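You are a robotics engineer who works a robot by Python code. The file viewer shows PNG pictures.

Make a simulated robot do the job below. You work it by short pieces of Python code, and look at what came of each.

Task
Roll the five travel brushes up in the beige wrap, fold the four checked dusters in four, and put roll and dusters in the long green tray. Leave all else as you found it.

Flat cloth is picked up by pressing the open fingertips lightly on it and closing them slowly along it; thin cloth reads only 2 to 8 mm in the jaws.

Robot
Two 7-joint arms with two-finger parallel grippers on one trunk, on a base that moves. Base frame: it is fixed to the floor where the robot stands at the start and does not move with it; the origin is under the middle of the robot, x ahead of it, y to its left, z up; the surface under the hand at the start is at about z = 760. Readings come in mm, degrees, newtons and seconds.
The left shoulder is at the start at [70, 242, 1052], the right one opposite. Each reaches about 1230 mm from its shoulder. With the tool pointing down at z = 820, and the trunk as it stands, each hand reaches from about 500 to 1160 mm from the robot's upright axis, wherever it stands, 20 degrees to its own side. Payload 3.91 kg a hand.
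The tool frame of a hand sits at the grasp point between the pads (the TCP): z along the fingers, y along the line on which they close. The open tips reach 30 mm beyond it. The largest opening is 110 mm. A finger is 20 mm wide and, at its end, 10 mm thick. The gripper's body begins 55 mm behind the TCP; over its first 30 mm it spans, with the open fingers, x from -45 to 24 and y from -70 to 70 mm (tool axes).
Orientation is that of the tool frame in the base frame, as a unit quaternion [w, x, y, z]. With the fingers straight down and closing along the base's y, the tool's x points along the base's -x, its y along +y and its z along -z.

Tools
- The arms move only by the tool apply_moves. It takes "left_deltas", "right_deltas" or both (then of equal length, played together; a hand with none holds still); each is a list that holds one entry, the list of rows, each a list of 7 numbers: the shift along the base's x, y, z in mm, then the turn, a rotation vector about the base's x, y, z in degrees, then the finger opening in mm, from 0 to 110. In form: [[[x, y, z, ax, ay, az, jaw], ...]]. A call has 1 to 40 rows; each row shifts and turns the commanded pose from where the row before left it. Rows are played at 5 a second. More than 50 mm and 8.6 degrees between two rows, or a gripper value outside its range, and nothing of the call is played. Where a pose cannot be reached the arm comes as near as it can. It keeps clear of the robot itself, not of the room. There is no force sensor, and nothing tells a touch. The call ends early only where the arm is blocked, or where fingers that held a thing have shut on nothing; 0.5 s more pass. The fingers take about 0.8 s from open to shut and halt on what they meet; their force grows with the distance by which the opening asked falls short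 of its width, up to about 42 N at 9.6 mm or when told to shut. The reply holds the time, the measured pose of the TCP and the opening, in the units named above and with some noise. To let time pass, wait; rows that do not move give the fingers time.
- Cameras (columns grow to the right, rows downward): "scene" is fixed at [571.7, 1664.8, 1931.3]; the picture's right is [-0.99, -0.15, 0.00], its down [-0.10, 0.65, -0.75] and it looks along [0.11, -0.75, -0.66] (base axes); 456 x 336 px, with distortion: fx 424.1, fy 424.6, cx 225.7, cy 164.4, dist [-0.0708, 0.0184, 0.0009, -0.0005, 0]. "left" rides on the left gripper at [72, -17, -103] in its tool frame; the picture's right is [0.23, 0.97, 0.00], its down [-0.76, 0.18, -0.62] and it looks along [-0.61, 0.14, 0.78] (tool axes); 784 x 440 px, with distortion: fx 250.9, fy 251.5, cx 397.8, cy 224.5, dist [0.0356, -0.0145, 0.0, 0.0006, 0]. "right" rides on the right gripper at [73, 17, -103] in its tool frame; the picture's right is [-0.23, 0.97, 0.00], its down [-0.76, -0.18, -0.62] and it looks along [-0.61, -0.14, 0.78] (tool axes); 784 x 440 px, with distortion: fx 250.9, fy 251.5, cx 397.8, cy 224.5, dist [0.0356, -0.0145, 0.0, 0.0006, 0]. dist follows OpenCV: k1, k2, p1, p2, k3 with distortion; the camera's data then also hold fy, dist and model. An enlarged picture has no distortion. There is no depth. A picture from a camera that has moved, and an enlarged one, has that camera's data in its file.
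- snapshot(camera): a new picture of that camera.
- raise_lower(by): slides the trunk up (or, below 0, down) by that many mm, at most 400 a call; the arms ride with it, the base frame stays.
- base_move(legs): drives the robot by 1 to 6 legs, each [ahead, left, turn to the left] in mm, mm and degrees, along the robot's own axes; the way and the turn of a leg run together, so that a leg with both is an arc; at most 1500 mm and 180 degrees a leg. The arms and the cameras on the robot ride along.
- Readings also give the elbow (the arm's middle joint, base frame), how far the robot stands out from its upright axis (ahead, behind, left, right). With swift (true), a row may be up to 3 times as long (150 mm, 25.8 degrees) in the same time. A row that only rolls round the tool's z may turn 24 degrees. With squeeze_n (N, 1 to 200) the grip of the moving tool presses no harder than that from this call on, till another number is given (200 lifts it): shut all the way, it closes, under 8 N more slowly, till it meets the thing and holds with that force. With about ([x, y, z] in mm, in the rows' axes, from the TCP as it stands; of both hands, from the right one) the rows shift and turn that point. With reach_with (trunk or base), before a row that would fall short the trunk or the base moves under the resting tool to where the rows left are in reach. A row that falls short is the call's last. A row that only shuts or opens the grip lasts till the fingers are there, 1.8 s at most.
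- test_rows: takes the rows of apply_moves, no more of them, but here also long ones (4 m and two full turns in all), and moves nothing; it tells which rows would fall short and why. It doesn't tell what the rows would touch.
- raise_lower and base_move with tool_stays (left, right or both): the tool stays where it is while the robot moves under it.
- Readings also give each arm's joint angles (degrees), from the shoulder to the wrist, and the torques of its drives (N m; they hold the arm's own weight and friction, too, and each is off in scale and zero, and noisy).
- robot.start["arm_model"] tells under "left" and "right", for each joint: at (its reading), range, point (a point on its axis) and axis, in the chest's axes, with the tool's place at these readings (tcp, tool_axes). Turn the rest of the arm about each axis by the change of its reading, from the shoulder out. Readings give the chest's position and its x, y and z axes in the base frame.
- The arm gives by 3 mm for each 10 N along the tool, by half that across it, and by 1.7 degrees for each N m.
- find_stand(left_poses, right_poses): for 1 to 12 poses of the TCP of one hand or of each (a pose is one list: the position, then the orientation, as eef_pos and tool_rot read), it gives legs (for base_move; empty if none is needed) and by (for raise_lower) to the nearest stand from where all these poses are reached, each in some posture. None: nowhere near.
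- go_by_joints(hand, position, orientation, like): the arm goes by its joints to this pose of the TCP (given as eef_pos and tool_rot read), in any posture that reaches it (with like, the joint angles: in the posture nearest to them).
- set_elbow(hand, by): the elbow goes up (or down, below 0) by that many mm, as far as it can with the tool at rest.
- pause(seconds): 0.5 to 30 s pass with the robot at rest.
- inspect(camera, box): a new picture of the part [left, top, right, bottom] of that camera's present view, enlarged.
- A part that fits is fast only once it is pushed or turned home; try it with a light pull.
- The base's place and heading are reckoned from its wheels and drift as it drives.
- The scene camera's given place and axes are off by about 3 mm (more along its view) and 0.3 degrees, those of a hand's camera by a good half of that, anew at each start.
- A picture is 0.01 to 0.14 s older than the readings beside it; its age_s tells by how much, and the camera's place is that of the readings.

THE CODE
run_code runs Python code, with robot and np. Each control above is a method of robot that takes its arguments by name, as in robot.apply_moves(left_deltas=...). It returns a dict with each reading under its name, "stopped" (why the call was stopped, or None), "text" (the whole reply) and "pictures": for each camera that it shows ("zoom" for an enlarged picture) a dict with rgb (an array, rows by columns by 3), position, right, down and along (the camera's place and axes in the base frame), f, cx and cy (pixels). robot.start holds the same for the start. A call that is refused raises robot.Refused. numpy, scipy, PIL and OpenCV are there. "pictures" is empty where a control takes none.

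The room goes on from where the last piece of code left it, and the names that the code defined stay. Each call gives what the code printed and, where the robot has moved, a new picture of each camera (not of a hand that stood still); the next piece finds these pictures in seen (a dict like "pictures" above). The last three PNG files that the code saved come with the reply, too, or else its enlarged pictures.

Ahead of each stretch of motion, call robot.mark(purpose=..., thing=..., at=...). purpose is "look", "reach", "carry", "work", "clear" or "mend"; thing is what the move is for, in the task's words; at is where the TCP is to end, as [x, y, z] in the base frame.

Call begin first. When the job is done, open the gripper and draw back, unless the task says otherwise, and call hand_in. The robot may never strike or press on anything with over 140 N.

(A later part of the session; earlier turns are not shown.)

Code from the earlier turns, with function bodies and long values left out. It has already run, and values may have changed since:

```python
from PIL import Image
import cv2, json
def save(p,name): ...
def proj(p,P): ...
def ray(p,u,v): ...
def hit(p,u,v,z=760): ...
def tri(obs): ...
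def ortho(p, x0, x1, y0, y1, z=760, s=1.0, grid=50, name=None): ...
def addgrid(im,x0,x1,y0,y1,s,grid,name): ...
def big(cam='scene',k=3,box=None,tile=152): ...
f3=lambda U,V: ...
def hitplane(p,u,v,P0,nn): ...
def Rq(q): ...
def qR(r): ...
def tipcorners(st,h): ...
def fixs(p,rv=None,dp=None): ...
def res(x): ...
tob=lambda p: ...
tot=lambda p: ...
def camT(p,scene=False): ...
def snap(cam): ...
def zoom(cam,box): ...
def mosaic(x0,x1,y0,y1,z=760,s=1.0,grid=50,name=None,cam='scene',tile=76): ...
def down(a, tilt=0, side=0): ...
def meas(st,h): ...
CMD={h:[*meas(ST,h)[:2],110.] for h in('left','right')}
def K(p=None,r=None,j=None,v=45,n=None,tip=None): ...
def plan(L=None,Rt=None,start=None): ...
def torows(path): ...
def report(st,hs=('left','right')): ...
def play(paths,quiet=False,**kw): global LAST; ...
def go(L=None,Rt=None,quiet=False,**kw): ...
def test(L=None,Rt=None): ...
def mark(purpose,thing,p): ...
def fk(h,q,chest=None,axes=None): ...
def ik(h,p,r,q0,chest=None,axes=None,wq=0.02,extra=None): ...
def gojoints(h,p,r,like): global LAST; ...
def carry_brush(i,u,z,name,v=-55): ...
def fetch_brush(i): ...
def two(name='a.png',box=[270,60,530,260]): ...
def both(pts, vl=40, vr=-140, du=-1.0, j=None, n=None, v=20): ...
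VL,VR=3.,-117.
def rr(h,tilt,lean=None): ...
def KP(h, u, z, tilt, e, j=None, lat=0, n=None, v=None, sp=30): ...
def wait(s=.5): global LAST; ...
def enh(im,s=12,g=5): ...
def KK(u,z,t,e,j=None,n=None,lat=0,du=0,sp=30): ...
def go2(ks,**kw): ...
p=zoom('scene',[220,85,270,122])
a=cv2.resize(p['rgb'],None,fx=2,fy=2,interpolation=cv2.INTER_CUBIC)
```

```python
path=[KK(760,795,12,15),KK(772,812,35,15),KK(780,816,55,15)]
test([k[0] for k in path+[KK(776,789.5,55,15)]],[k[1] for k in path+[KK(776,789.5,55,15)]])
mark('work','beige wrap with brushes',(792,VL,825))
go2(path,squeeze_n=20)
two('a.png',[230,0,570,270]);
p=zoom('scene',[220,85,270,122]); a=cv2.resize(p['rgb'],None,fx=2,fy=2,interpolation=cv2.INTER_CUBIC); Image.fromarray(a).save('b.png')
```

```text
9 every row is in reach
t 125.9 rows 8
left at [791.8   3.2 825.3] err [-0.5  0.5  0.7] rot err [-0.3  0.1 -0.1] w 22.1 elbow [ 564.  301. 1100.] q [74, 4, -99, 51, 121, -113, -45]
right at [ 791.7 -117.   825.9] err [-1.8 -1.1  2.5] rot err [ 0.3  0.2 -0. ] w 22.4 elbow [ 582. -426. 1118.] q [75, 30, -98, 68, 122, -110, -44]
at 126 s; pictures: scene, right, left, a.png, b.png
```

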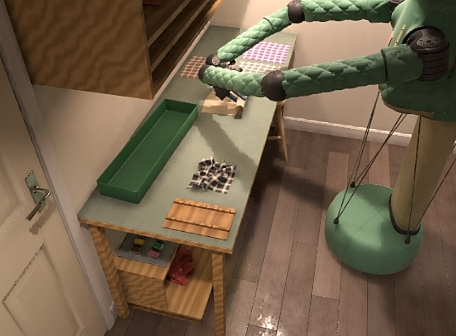

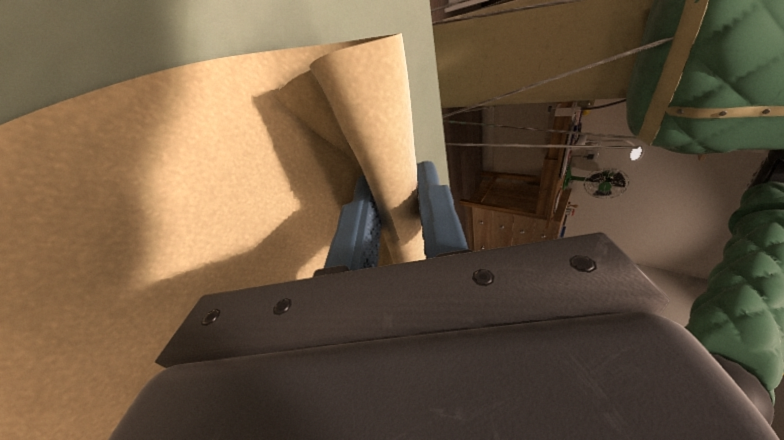

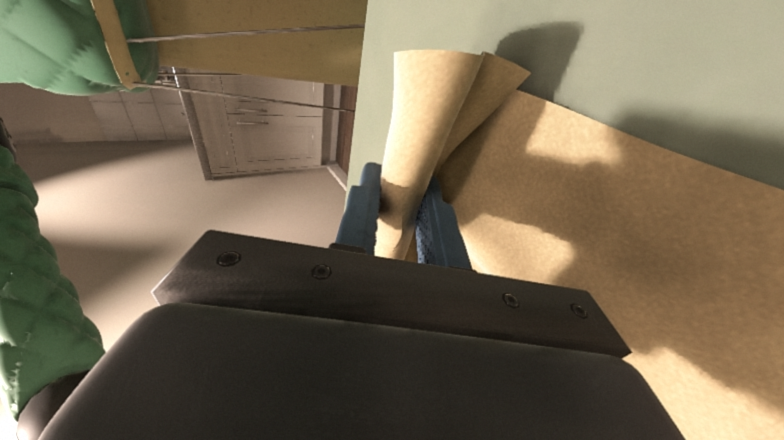

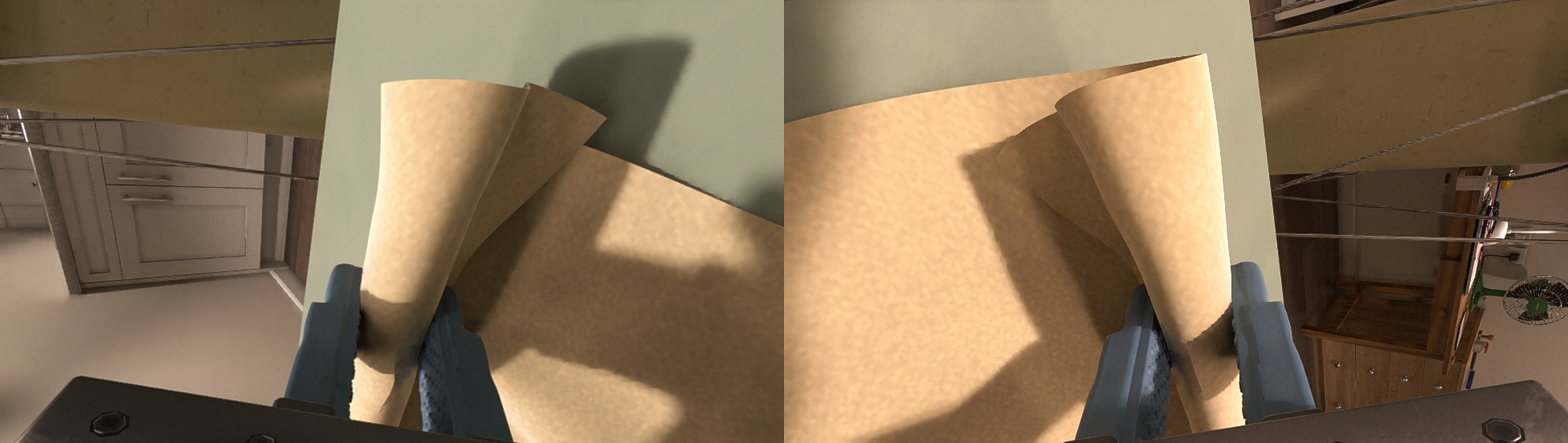

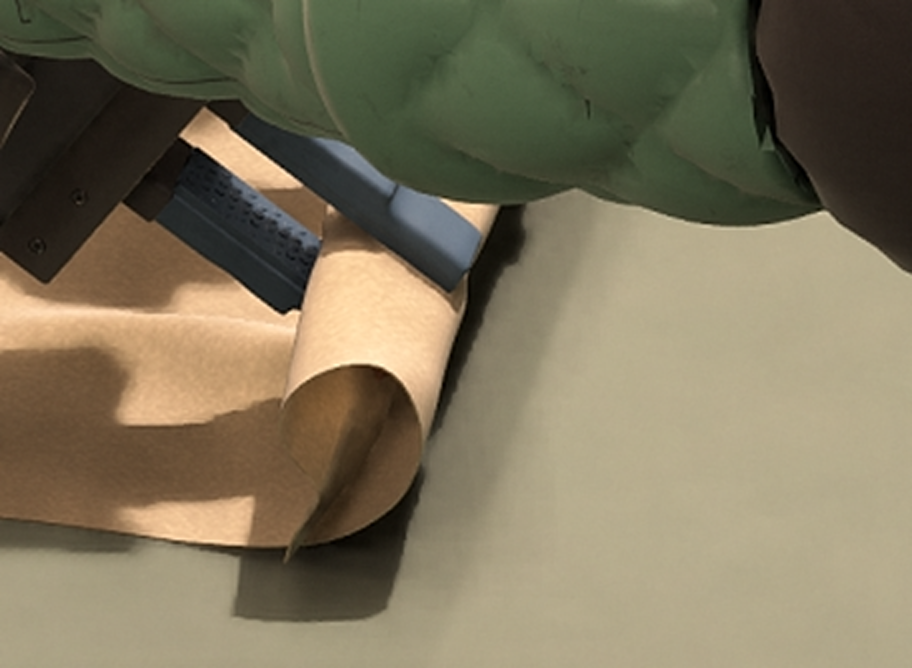

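```python
path=[KK(786,806,55,15,n=2),KK(797,796,55,15,n=2),KK(802,790,55,15,n=2)]
test([k[0] for k in path],[k[1] for k in path])
mark('work','beige wrap with brushes',(814,VL,799))
go2(path)
two('a.png',[230,0,570,270]);
p=zoom('scene',[220,85,270,122]); a=cv2.resize(p['rgb'],None,fx=2,fy=2,interpolation=cv2.INTER_CUBIC); Image.fromarray(a).save('b.png')
```

```text
6 every row is in reach
t 130.0 rows 6
left at [814.5   3.8 798.8] err [0.2 1.1 0.2] rot err [-0.3  0.1 -0.1] w 21.8 elbow [ 566.  260. 1096.] q [74, 0, -103, 41, 122, -114, -52]
right at [ 814.6 -116.5  799.1] err [-0.9 -0.6  1.7] rot err [ 0.4  0.1 -0. ] w 22.4 elbow [ 592. -395. 1116.] q [75, 26, -102, 61, 122, -109, -50]
at 131 s; pictures: scene, right, left, a.png, b.png
```

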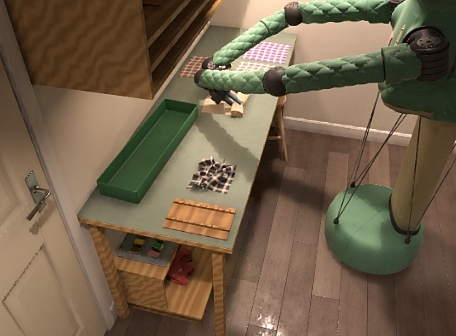

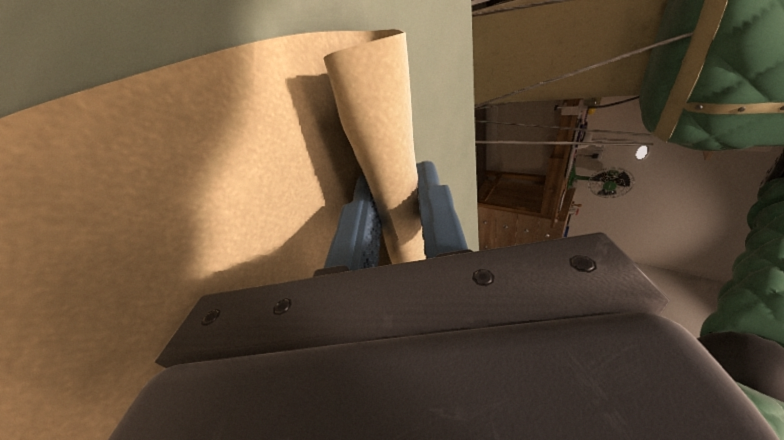

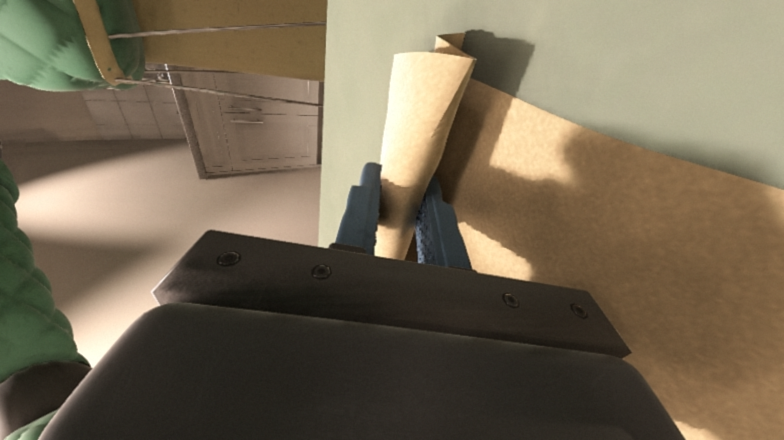

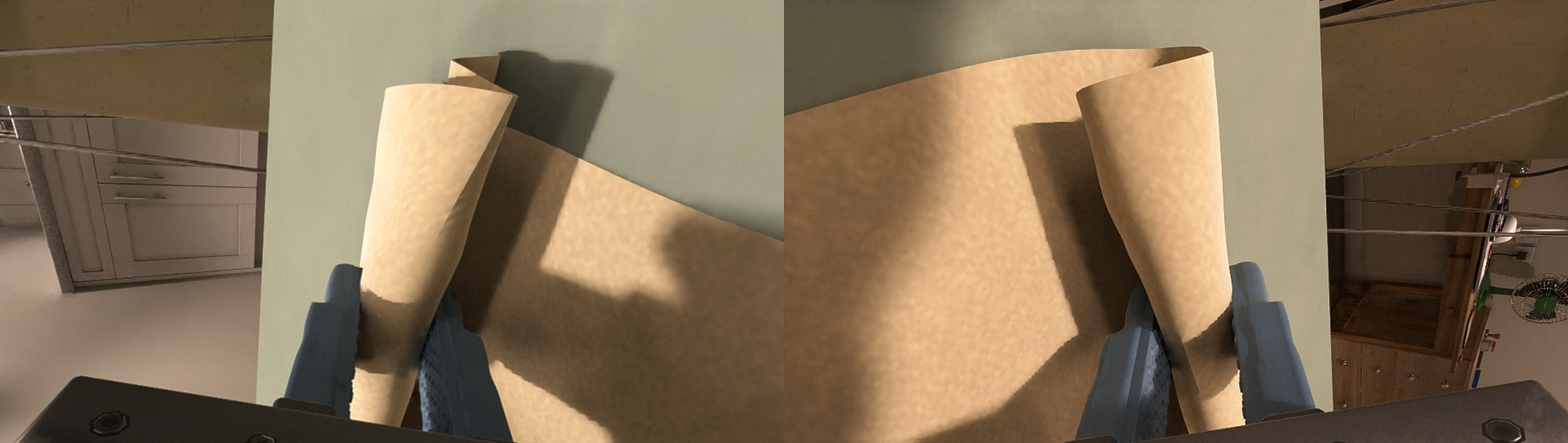

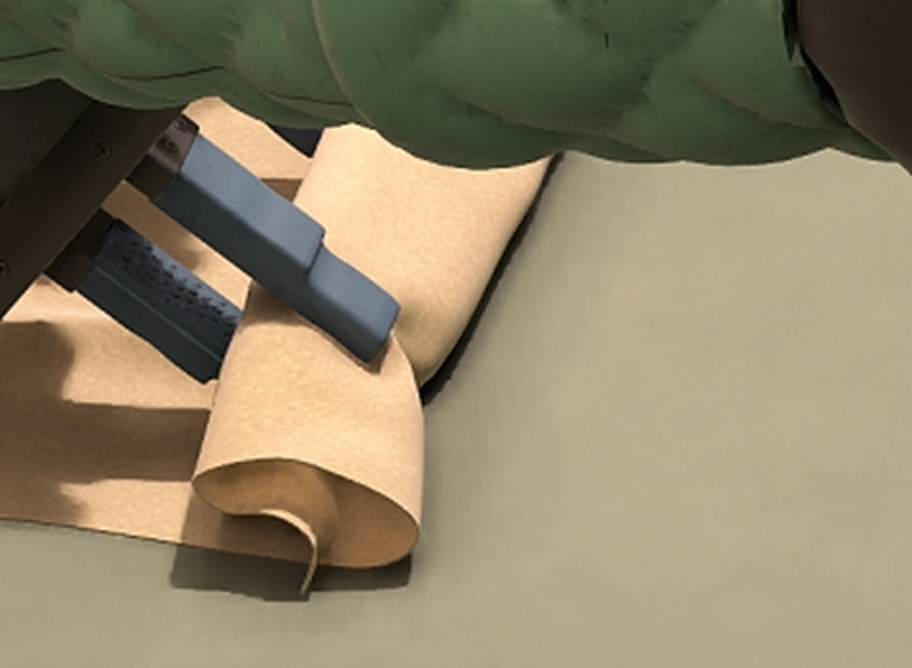

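```python
U0,Z0=780,796
mark('work','beige wrap with brushes',(792,VL,803))
go2([KK(790,791,55,15,n=2),KK(U0,794,55,15,n=2)],quiet=True)
p=zoom('scene',[220,85,270,122]); a=cv2.resize(p['rgb'],None,fx=2,fy=2,interpolation=cv2.INTER_CUBIC); Image.fromarray(a).save('c.png')
Rt=[KP('right',U0,794,55,15,46,lat=-5,n=2),KP('right',U0,796,30,14,54,lat=-2),KP('right',U0,797,0,14,58),KP('right',U0,797,-22,15,58,v=-112),KP('right',U0,Z0,-40,16,52,lat=2,v=-102)]
L=[K(),KP('left',U0,Z0,55,15)]
test(L,Rt)
mark('reach','beige wrap with brushes',(U0-8,-102,806))
go(L,Rt)
two('a.png',[230,0,570,270]);
p=zoom('scene',[220,85,270,122]); a=cv2.resize(p['rgb'],None,fx=2,fy=2,interpolation=cv2.INTER_CUBIC); Image.fromarray(a).save('b.png')
```

```text
15 every row is in reach
t 135.8 rows 15
left at [792.5   2.9 804.3] err [ 0.3  0.2 -0.3] rot err [-0.1  0.1 -0.1] w 21.8 elbow [ 566.  290. 1101.] q [75, 3, -103, 48, 124, -111, -48]
right at [ 772.2 -101.8  808. ] err [-1.5 -0.9  1.2] rot err [0.  0.1 0.1] w 52.4 elbow [ 527. -547. 1160.] q [79, 44, -110, 114, 26, -67, 8]
at 136 s; pictures: scene, right, left, c.png, a.png, b.png
```

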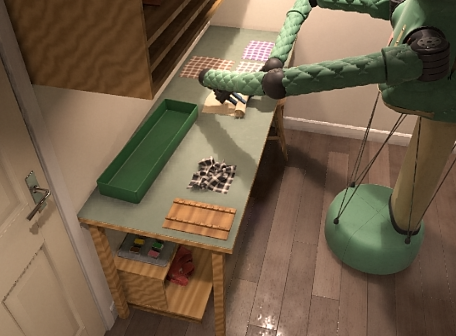

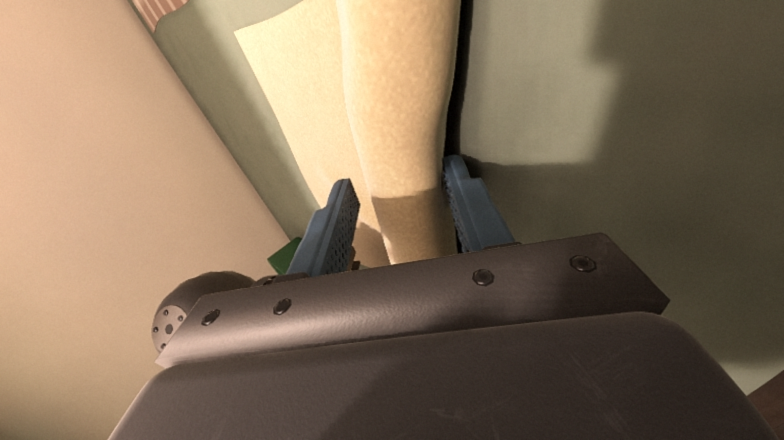

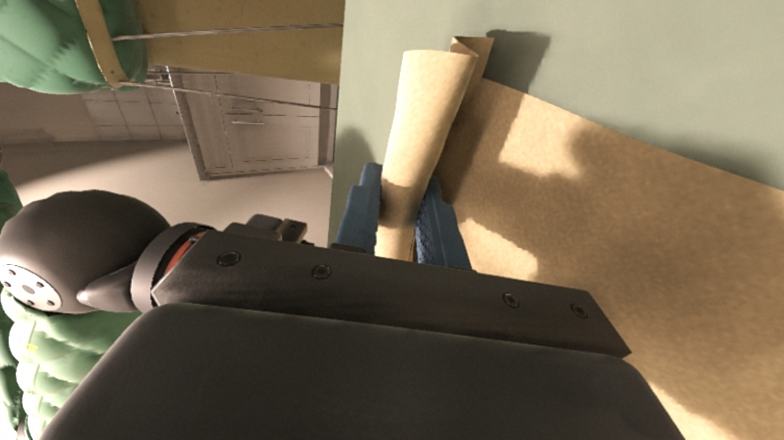

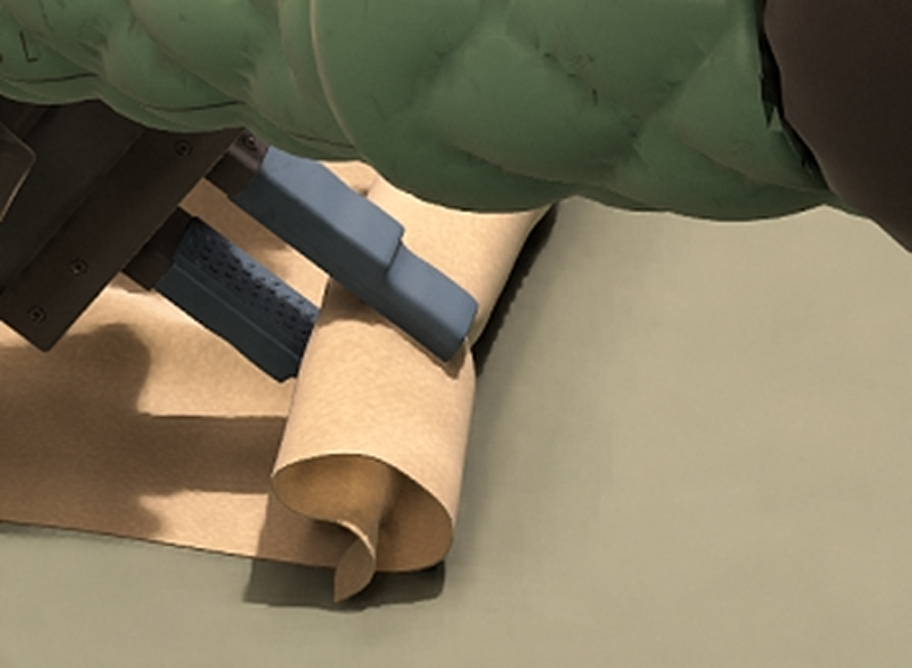

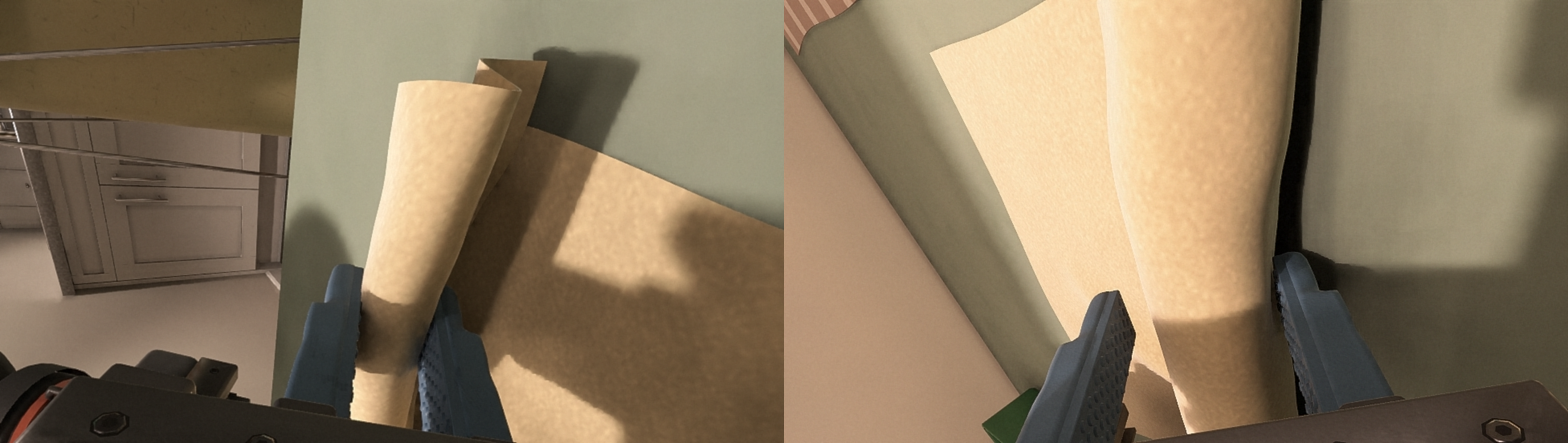

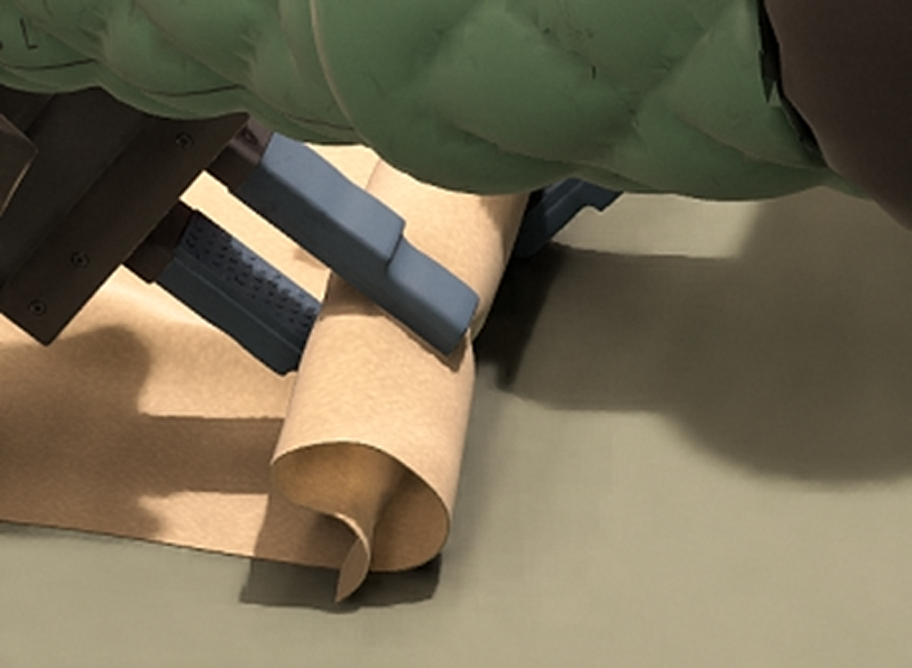

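```python
mark('work','beige wrap with brushes',(U0-8,-102,806))
go(None,[KP('right',U0,Z0-1,-40,17,21,lat=0,v=-102,n=6)],squeeze_n=12)
two('a.png',[230,0,570,270]);
p=zoom('scene',[220,85,270,122]); a=cv2.resize(p['rgb'],None,fx=2,fy=2,interpolation=cv2.INTER_CUBIC); Image.fromarray(a).save('b.png')
```

```text
t 138.0 rows 6
right at [ 771.8 -101.7  805.8] err [-1.  -0.8  2. ] rot err [0.2 0.3 0. ] w 34.0 elbow [ 527. -546. 1158.] q [79, 44, -110, 114, 26, -67, 8]
at 138 s; pictures: scene, right, a.png, b.png
```

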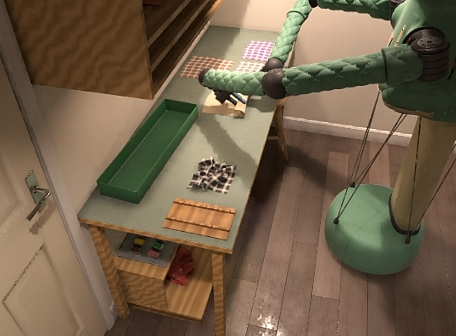

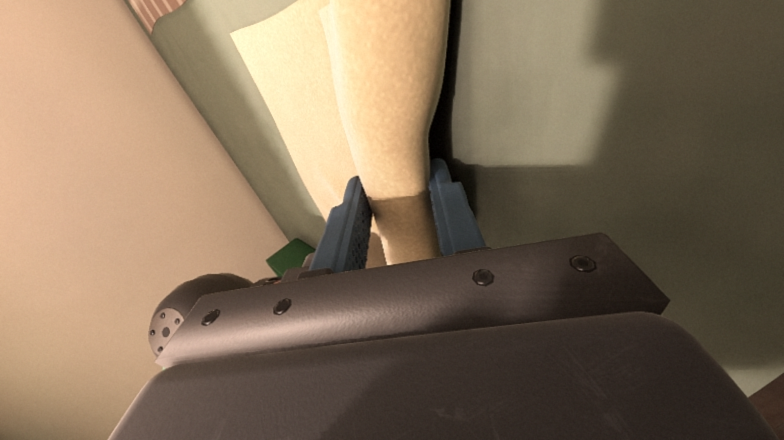

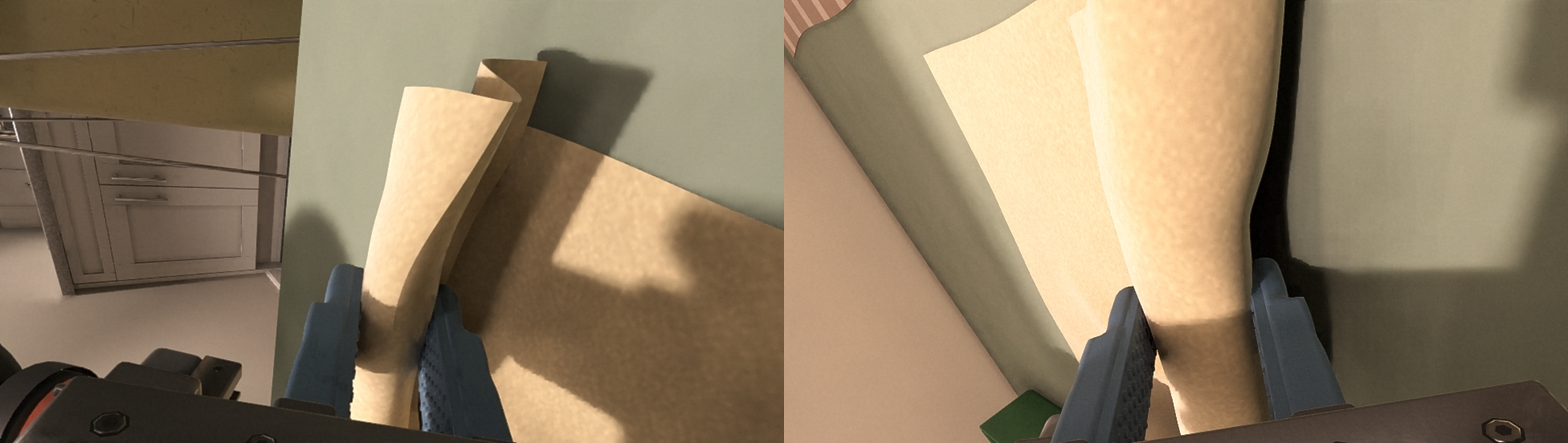

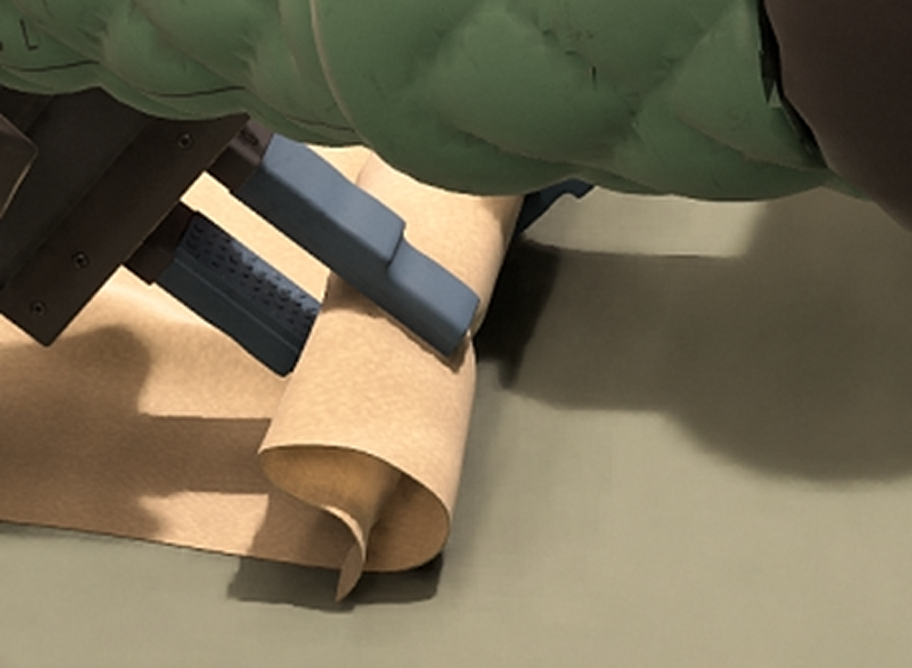

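```python
mark('work','beige wrap with brushes',(U0+10,-102,804))
vr=-102
Rt=[K(n=2),KP('right',U0,792,-15,17,v=vr),KP('right',U0,791,8,17,v=vr),KP('right',U0,794,32,17,v=vr),KP('right',U0,797,55,17,v=vr)]
L=[KP('left',U0,796,55,15,46,lat=-6,n=2),KP('left',U0,797,30,14,58,lat=-2,v=18),KP('left',U0,797,7,14,62,v=20),KP('left',U0,797,-17,14,62,v=18),KP('left',U0-2,797,-38,15,58,lat=3,v=3)]
test(L,Rt)
go(L,Rt)
two('a.png',[230,0,570,270]);
p=zoom('scene',[220,85,270,122]); a=cv2.resize(p['rgb'],None,fx=2,fy=2,interpolation=cv2.INTER_CUBIC); Image.fromarray(a).save('b.png')
```

```text
15 every row is in reach
t 142.2 rows 15
left at [771.1   3.4 810. ] err [-0.   0.7 -0.7] rot err [-0.1  0.3  0.1] w 59.8 elbow [ 552.  438. 1199.] q [86, 19, -117, 103, 36, -65, 12]
right at [ 790.8 -103.3  805.3] err [-1.  -2.4  2. ] rot err [ 0.1 -0.1  0.1] w 33.7 elbow [ 591. -407. 1124.] q [76, 28, -104, 66, 124, -107, -46]
at 143 s; pictures: scene, right, left, a.png, b.png
```

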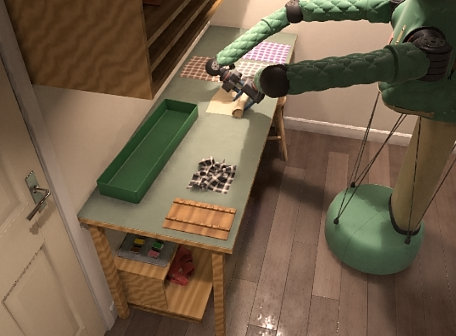

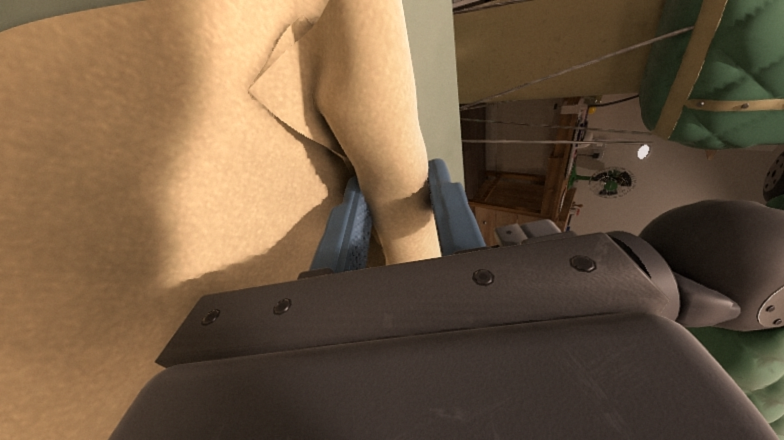

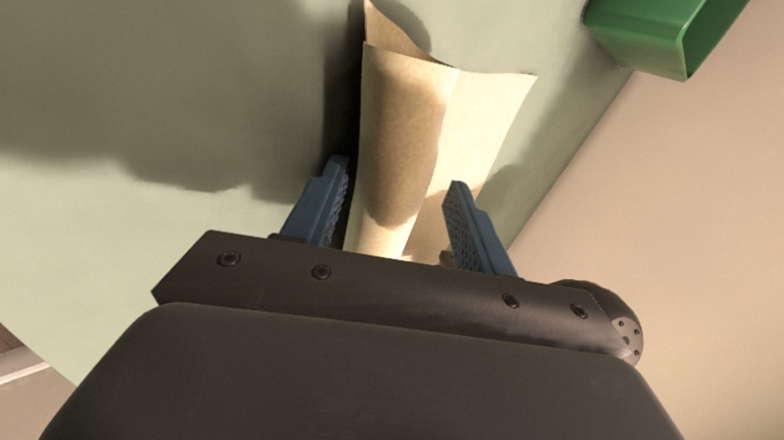

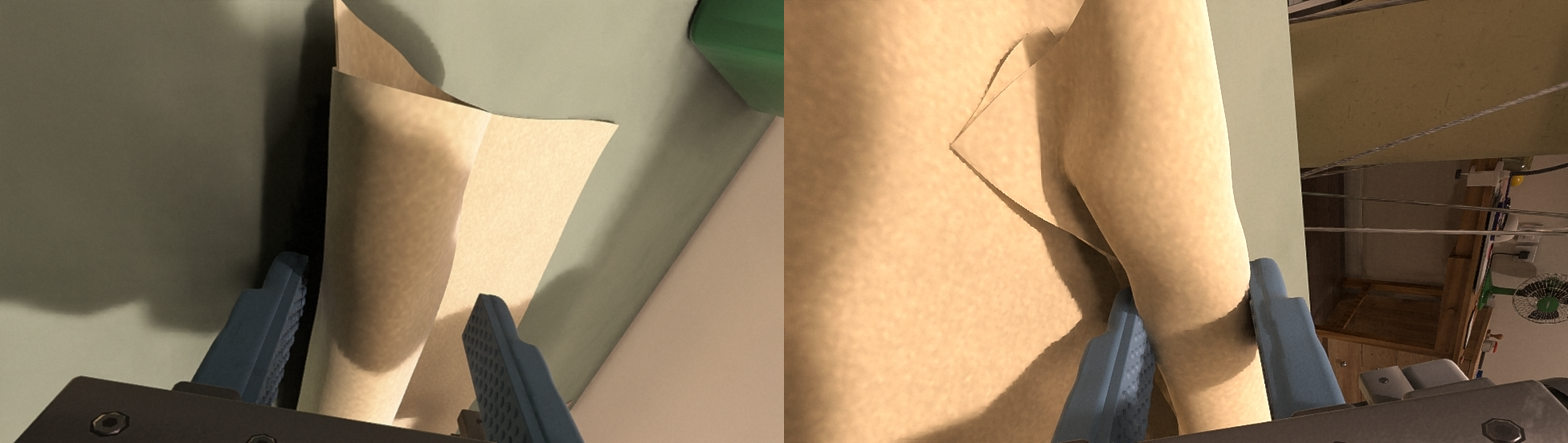

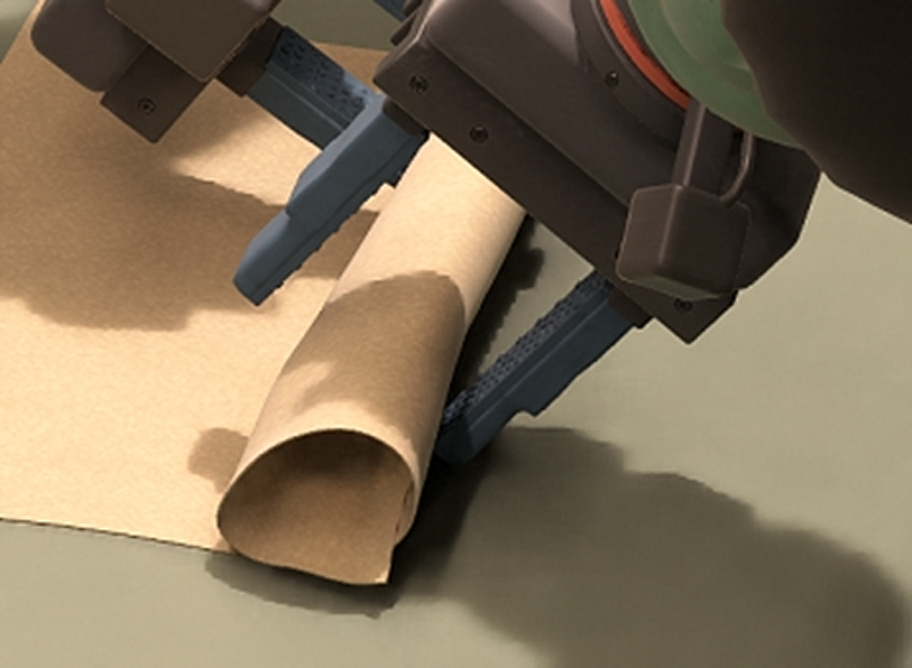

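```python
def line(p,u,v):
    d=ray(p,u,v); o=p['position']; t=np.array([d[0],d[2]]); t/=np.linalg.norm(t); n=np.array([-t[1],t[0]]); return n,n@o[[0,2]]
def circ(obs):
    # obs: (pic,u,v,sign) pairs of outlines
    A=[];b=[]
    for i in range(0,len(obs),2):
        (n1,c1),(n2,c2)=line(*obs[i]),line(*obs[i+1]); o=obs[i][0]['position'][[0,2]]
        d2=ray(*obs[i+1])[[0,2]]; s=np.sign(n1@d2)
        A+=[[*n1,-s],[*n2,s]]; b+=[c1,c2]
    x=np.linalg.lstsq(np.array(A),np.array(b),rcond=None)[0]; return x.round(1),(np.array(A)@x-b).round(1)
a,b=two('a.png',[230,0,570,270]); p=zoom('scene',[220,85,270,122])
print(circ([(a,319,310),(a,432,320),(p,322/2,310/2),(p,462/2,340/2)]))
im=cv2.resize(p['rgb'],None,fx=2,fy=2,interpolation=cv2.INTER_CUBIC)
def drawring(im,p,u,z,r,v,k=2,col=(255,0,0)):
    th=np.linspace(0,2*np.pi,40); q=proj(p,np.stack([u+r*np.cos(th),np.full(40,v),z+r*np.sin(th)],1))
    cv2.polylines(im,[((q+.5)*k-.5).round().astype(np.int32)],True,col,1)
x=circ([(a,319,310),(a,432,320),(p,322/2,310/2),(p,462/2,340/2)])[0]
drawring(im,p,x[0],x[1],abs(x[2]),3); drawring(im,p,x[0],x[1],abs(x[2]),72); Image.fromarray(im).save('b.png')
im=a['rgb'].copy(); drawring(im,a,x[0],x[1],abs(x[2]),3,1); drawring(im,a,x[0],x[1],abs(x[2]),72,1); Image.fromarray(im).save('a.png')
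```

```text
(array([782.8, 789.4,  19.3]), array([ 0.1, -0.1,  0.1, -0.1]))
at 144 s; pictures: b.png, a.png
```

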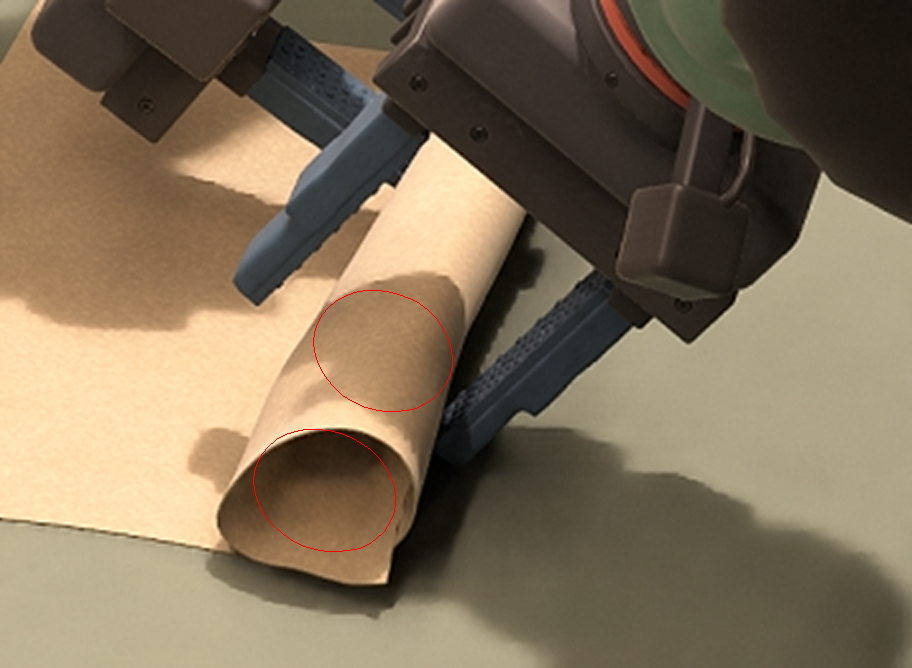

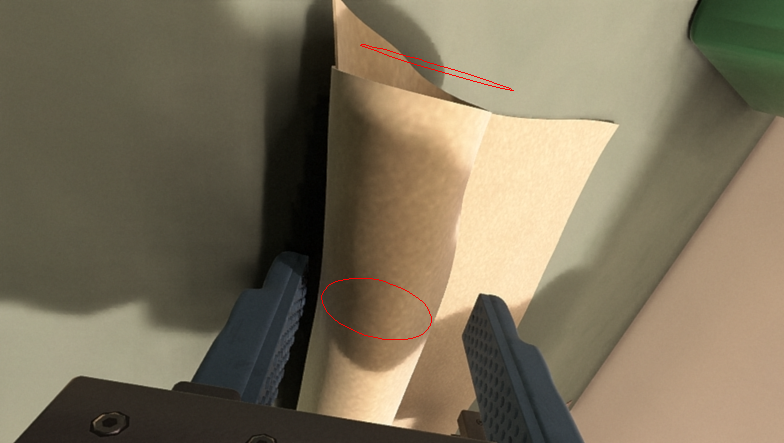

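```python
mark('work','beige wrap with brushes',(775,-2,803))
go([KP('left',781,794,-37,16,44,lat=0,v=-2,n=3),KP('left',782,792.5,-36,17,22,v=-2,n=4)],squeeze_n=12)
two('a.png',[230,0,570,270]);
p=zoom('scene',[220,85,270,122]); a=cv2.resize(p['rgb'],None,fx=2,fy=2,interpolation=cv2.INTER_CUBIC); Image.fromarray(a).save('b.png')
```

```text
t 145.5 rows 7
left at [774.6  -1.7 801.8] err [ 0.2  0.6 -1.2] rot err [ 0.2 -0.1 -0.1] w 32.6 elbow [ 554.  431. 1195.] q [86, 18, -117, 102, 38, -64, 11]
at 146 s; pictures: scene, left, a.png, b.png
```

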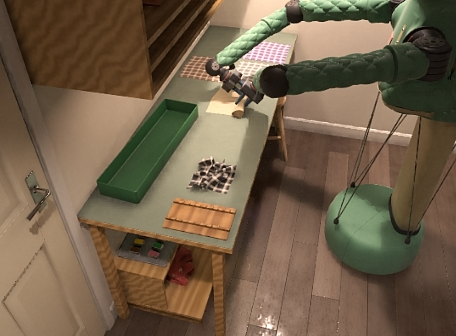

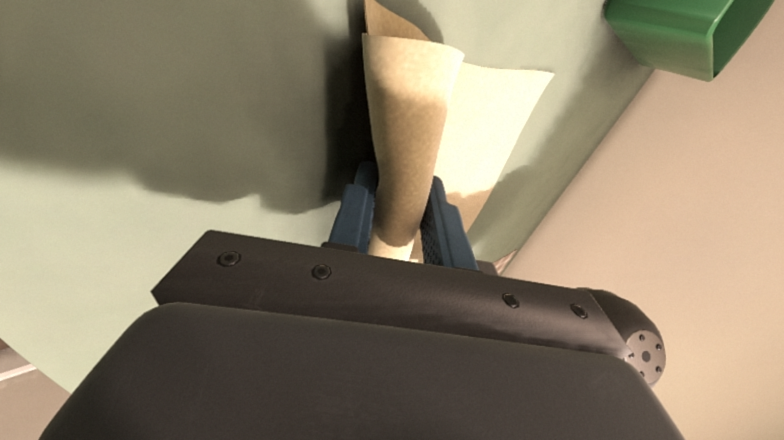

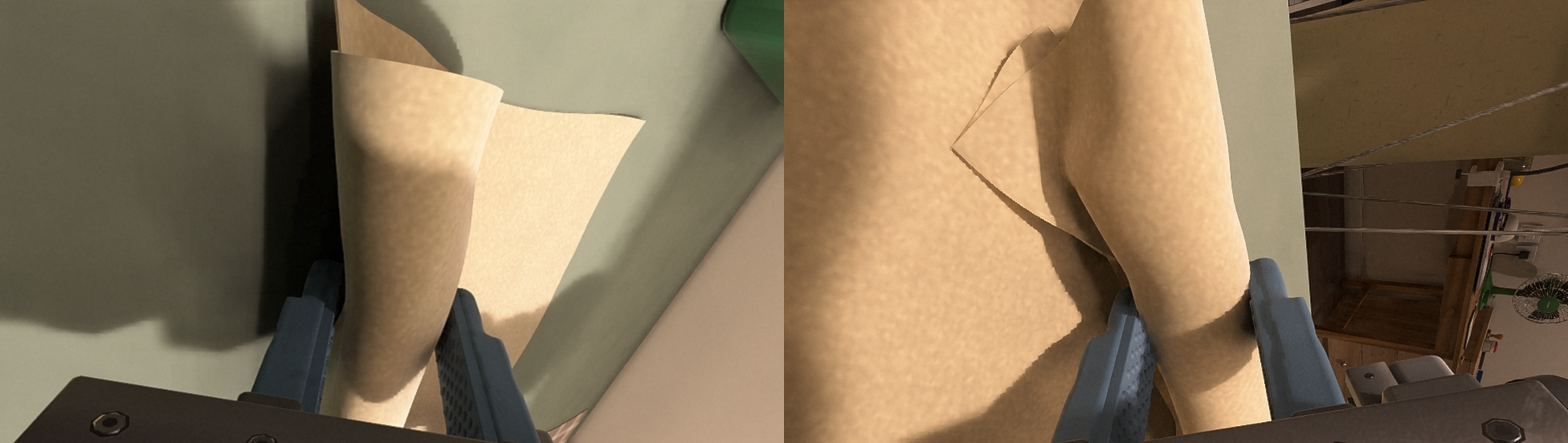

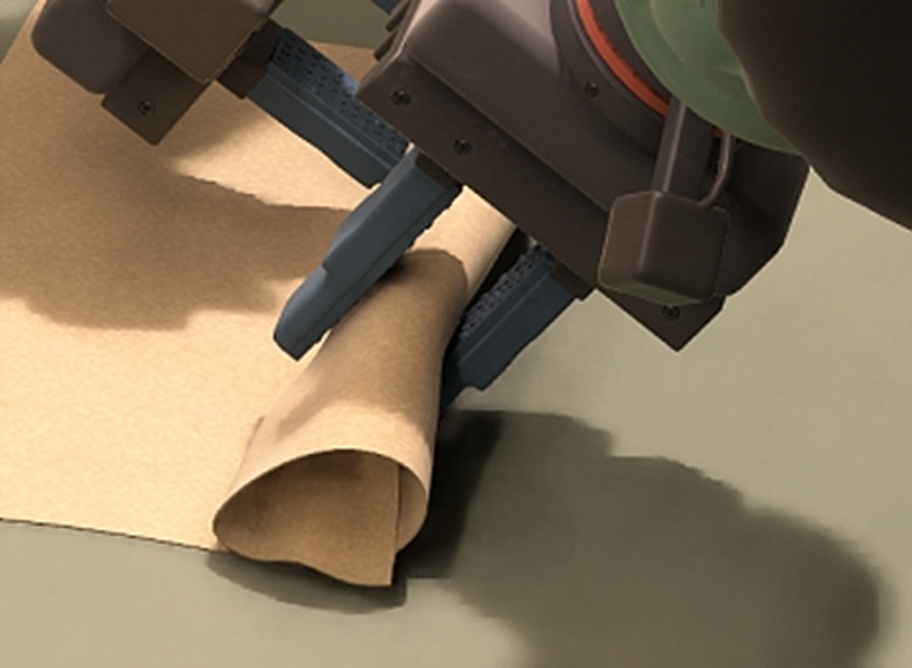

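```python
def stroke(h,vh,vo_mid,vo_end,U=782,Z=799,t0=-36,t1=55,e=17,e_o=17):
    o='right' if h=='left' else 'left'; sg=1 if o=='left' else -1
    ts=np.linspace(t0,t1,5)[1:]
    H=[K(n=2)]+[KP(h,U,z,t,e,v=vh) for t,z in zip(ts,(Z-5,Z-5,Z-3,Z))]
    p,r,_=CMD[o]; tilt=np.radians(55); l=np.array([np.cos(tilt),0,-np.sin(tilt)])
    O=[K(p-7*l,j=54,n=2),KP(o,U,Z-1,31,14,60,lat=-2,v=vo_mid-2*sg),KP(o,U,Z-2,8,14,64,v=vo_mid),KP(o,U,Z-2,-16,14,64,v=vo_mid-2*sg),KP(o,U-1,Z-1,-39,15,60,lat=3,v=vo_end)]
    return (H,O) if h=='left' else (O,H)
L,Rt=stroke('left',-2,-124,-110); test(L,Rt)
mark('work','beige wrap with brushes',(793,-2,806))
go(L,Rt)
A,B=two('a.png',[230,0,570,270]);
P=zoom('scene',[220,80,280,124]); a=cv2.resize(P['rgb'],None,fx=2,fy=2,interpolation=cv2.INTER_CUBIC); Image.fromarray(a).save('b.png')
```

```text
15 every row is in reach
t 150.1 rows 15
left at [792.4  -1.1 805.7] err [-0.2  1.2 -0.8] rot err [0.  0.3 0.2] w 24.1 elbow [ 568.  285. 1106.] q [75, 2, -105, 48, 125, -111, -48]
right at [ 773.9 -110.9  812.3] err [-1.2 -2.   2. ] rot err [0.  0.4 0.2] w 60.5 elbow [ 525. -552. 1172.] q [81, 45, -112, 114, 29, -66, 7]
at 150 s; pictures: scene, right, left, a.png, b.png
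```

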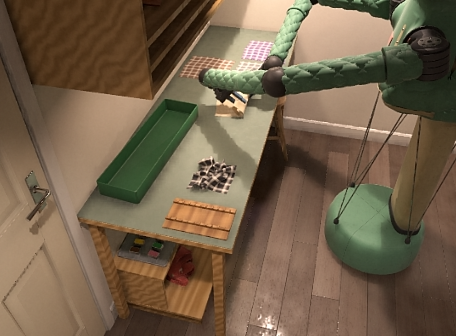

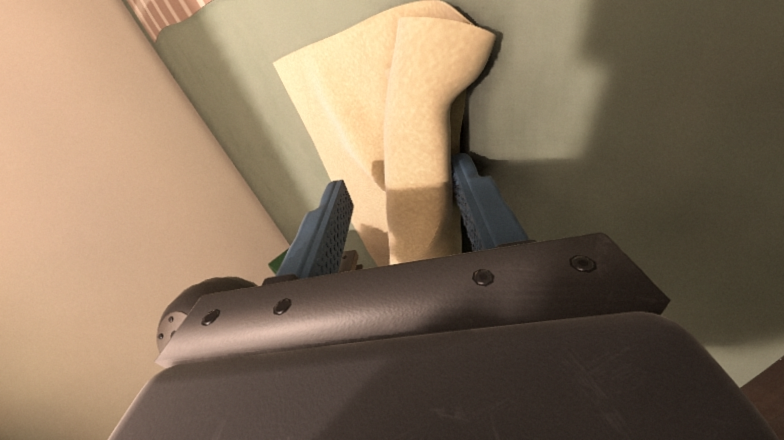

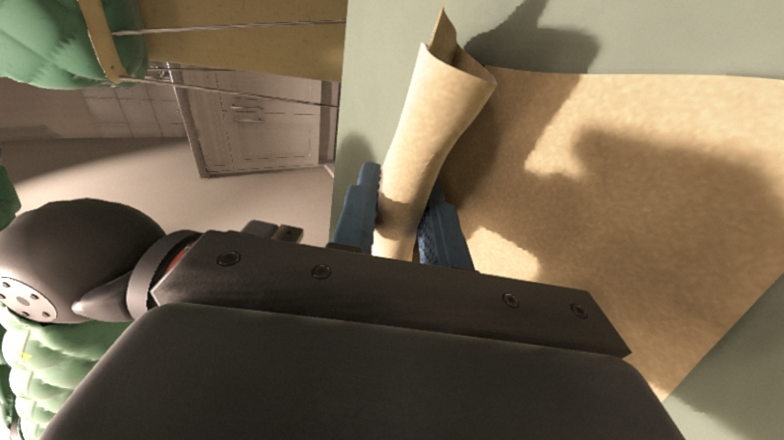

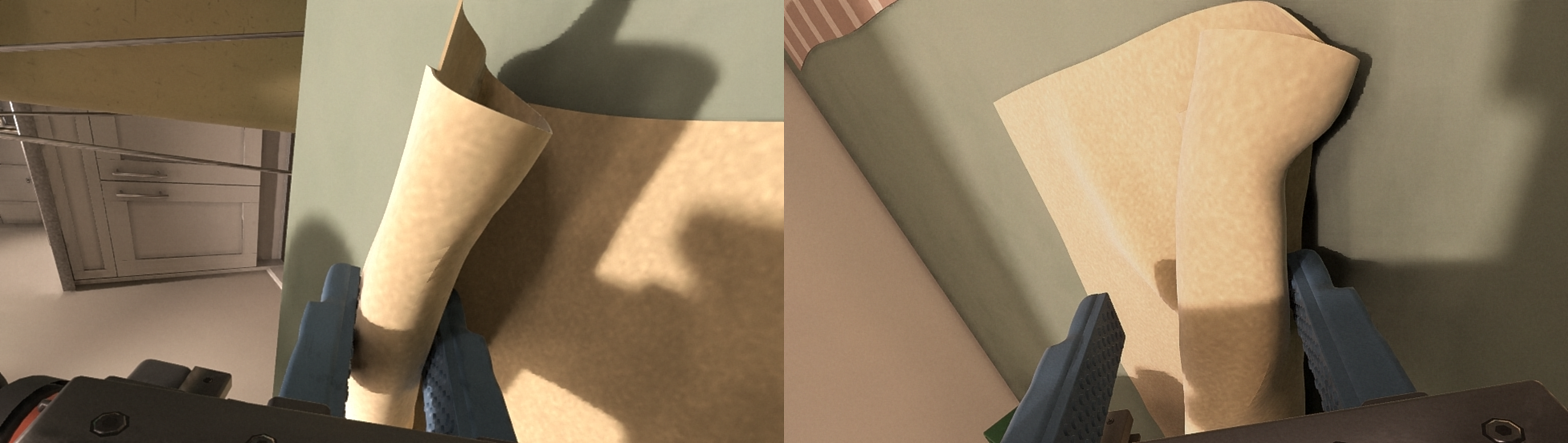

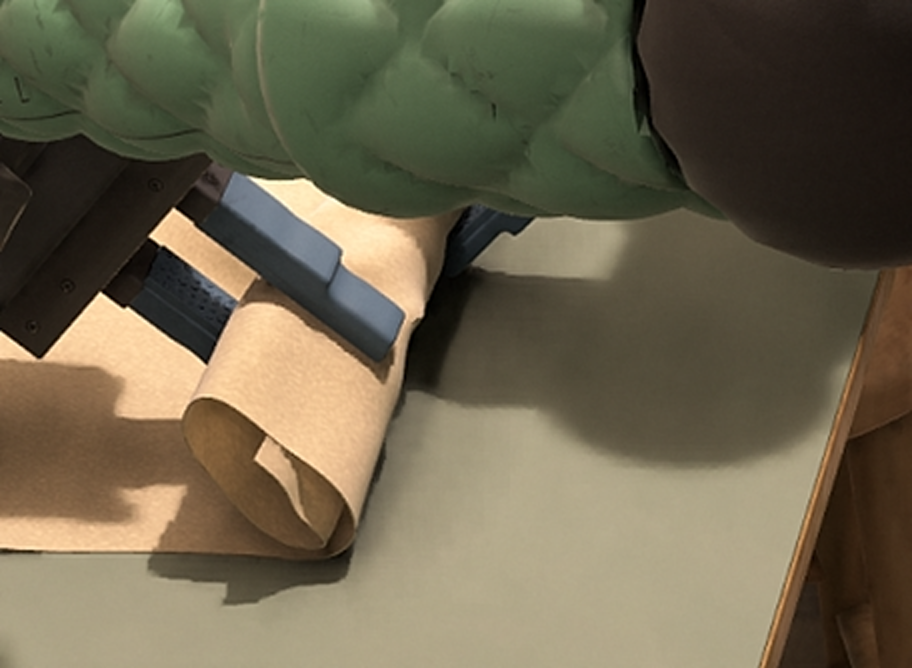

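```python
a=ortho(snap('left'),700,1020,-120,140,z=762,s=2.5,grid=20)
b=ortho(snap('right'),700,1020,-250,10,z=762,s=2.5,grid=20)
Image.fromarray(np.hstack([a,b])).save('a.png')
mosaic(700,1020,-250,140,z=762,s=2.5,grid=20,name='b.png');
im=B['rgb'].copy()
for v in(-110,-150,-190): drawring(im,B,782,780,19,v,1)
Image.fromarray(im).save('c.png')
```

```text
at 150 s; pictures: a.png, b.png, c.png
```

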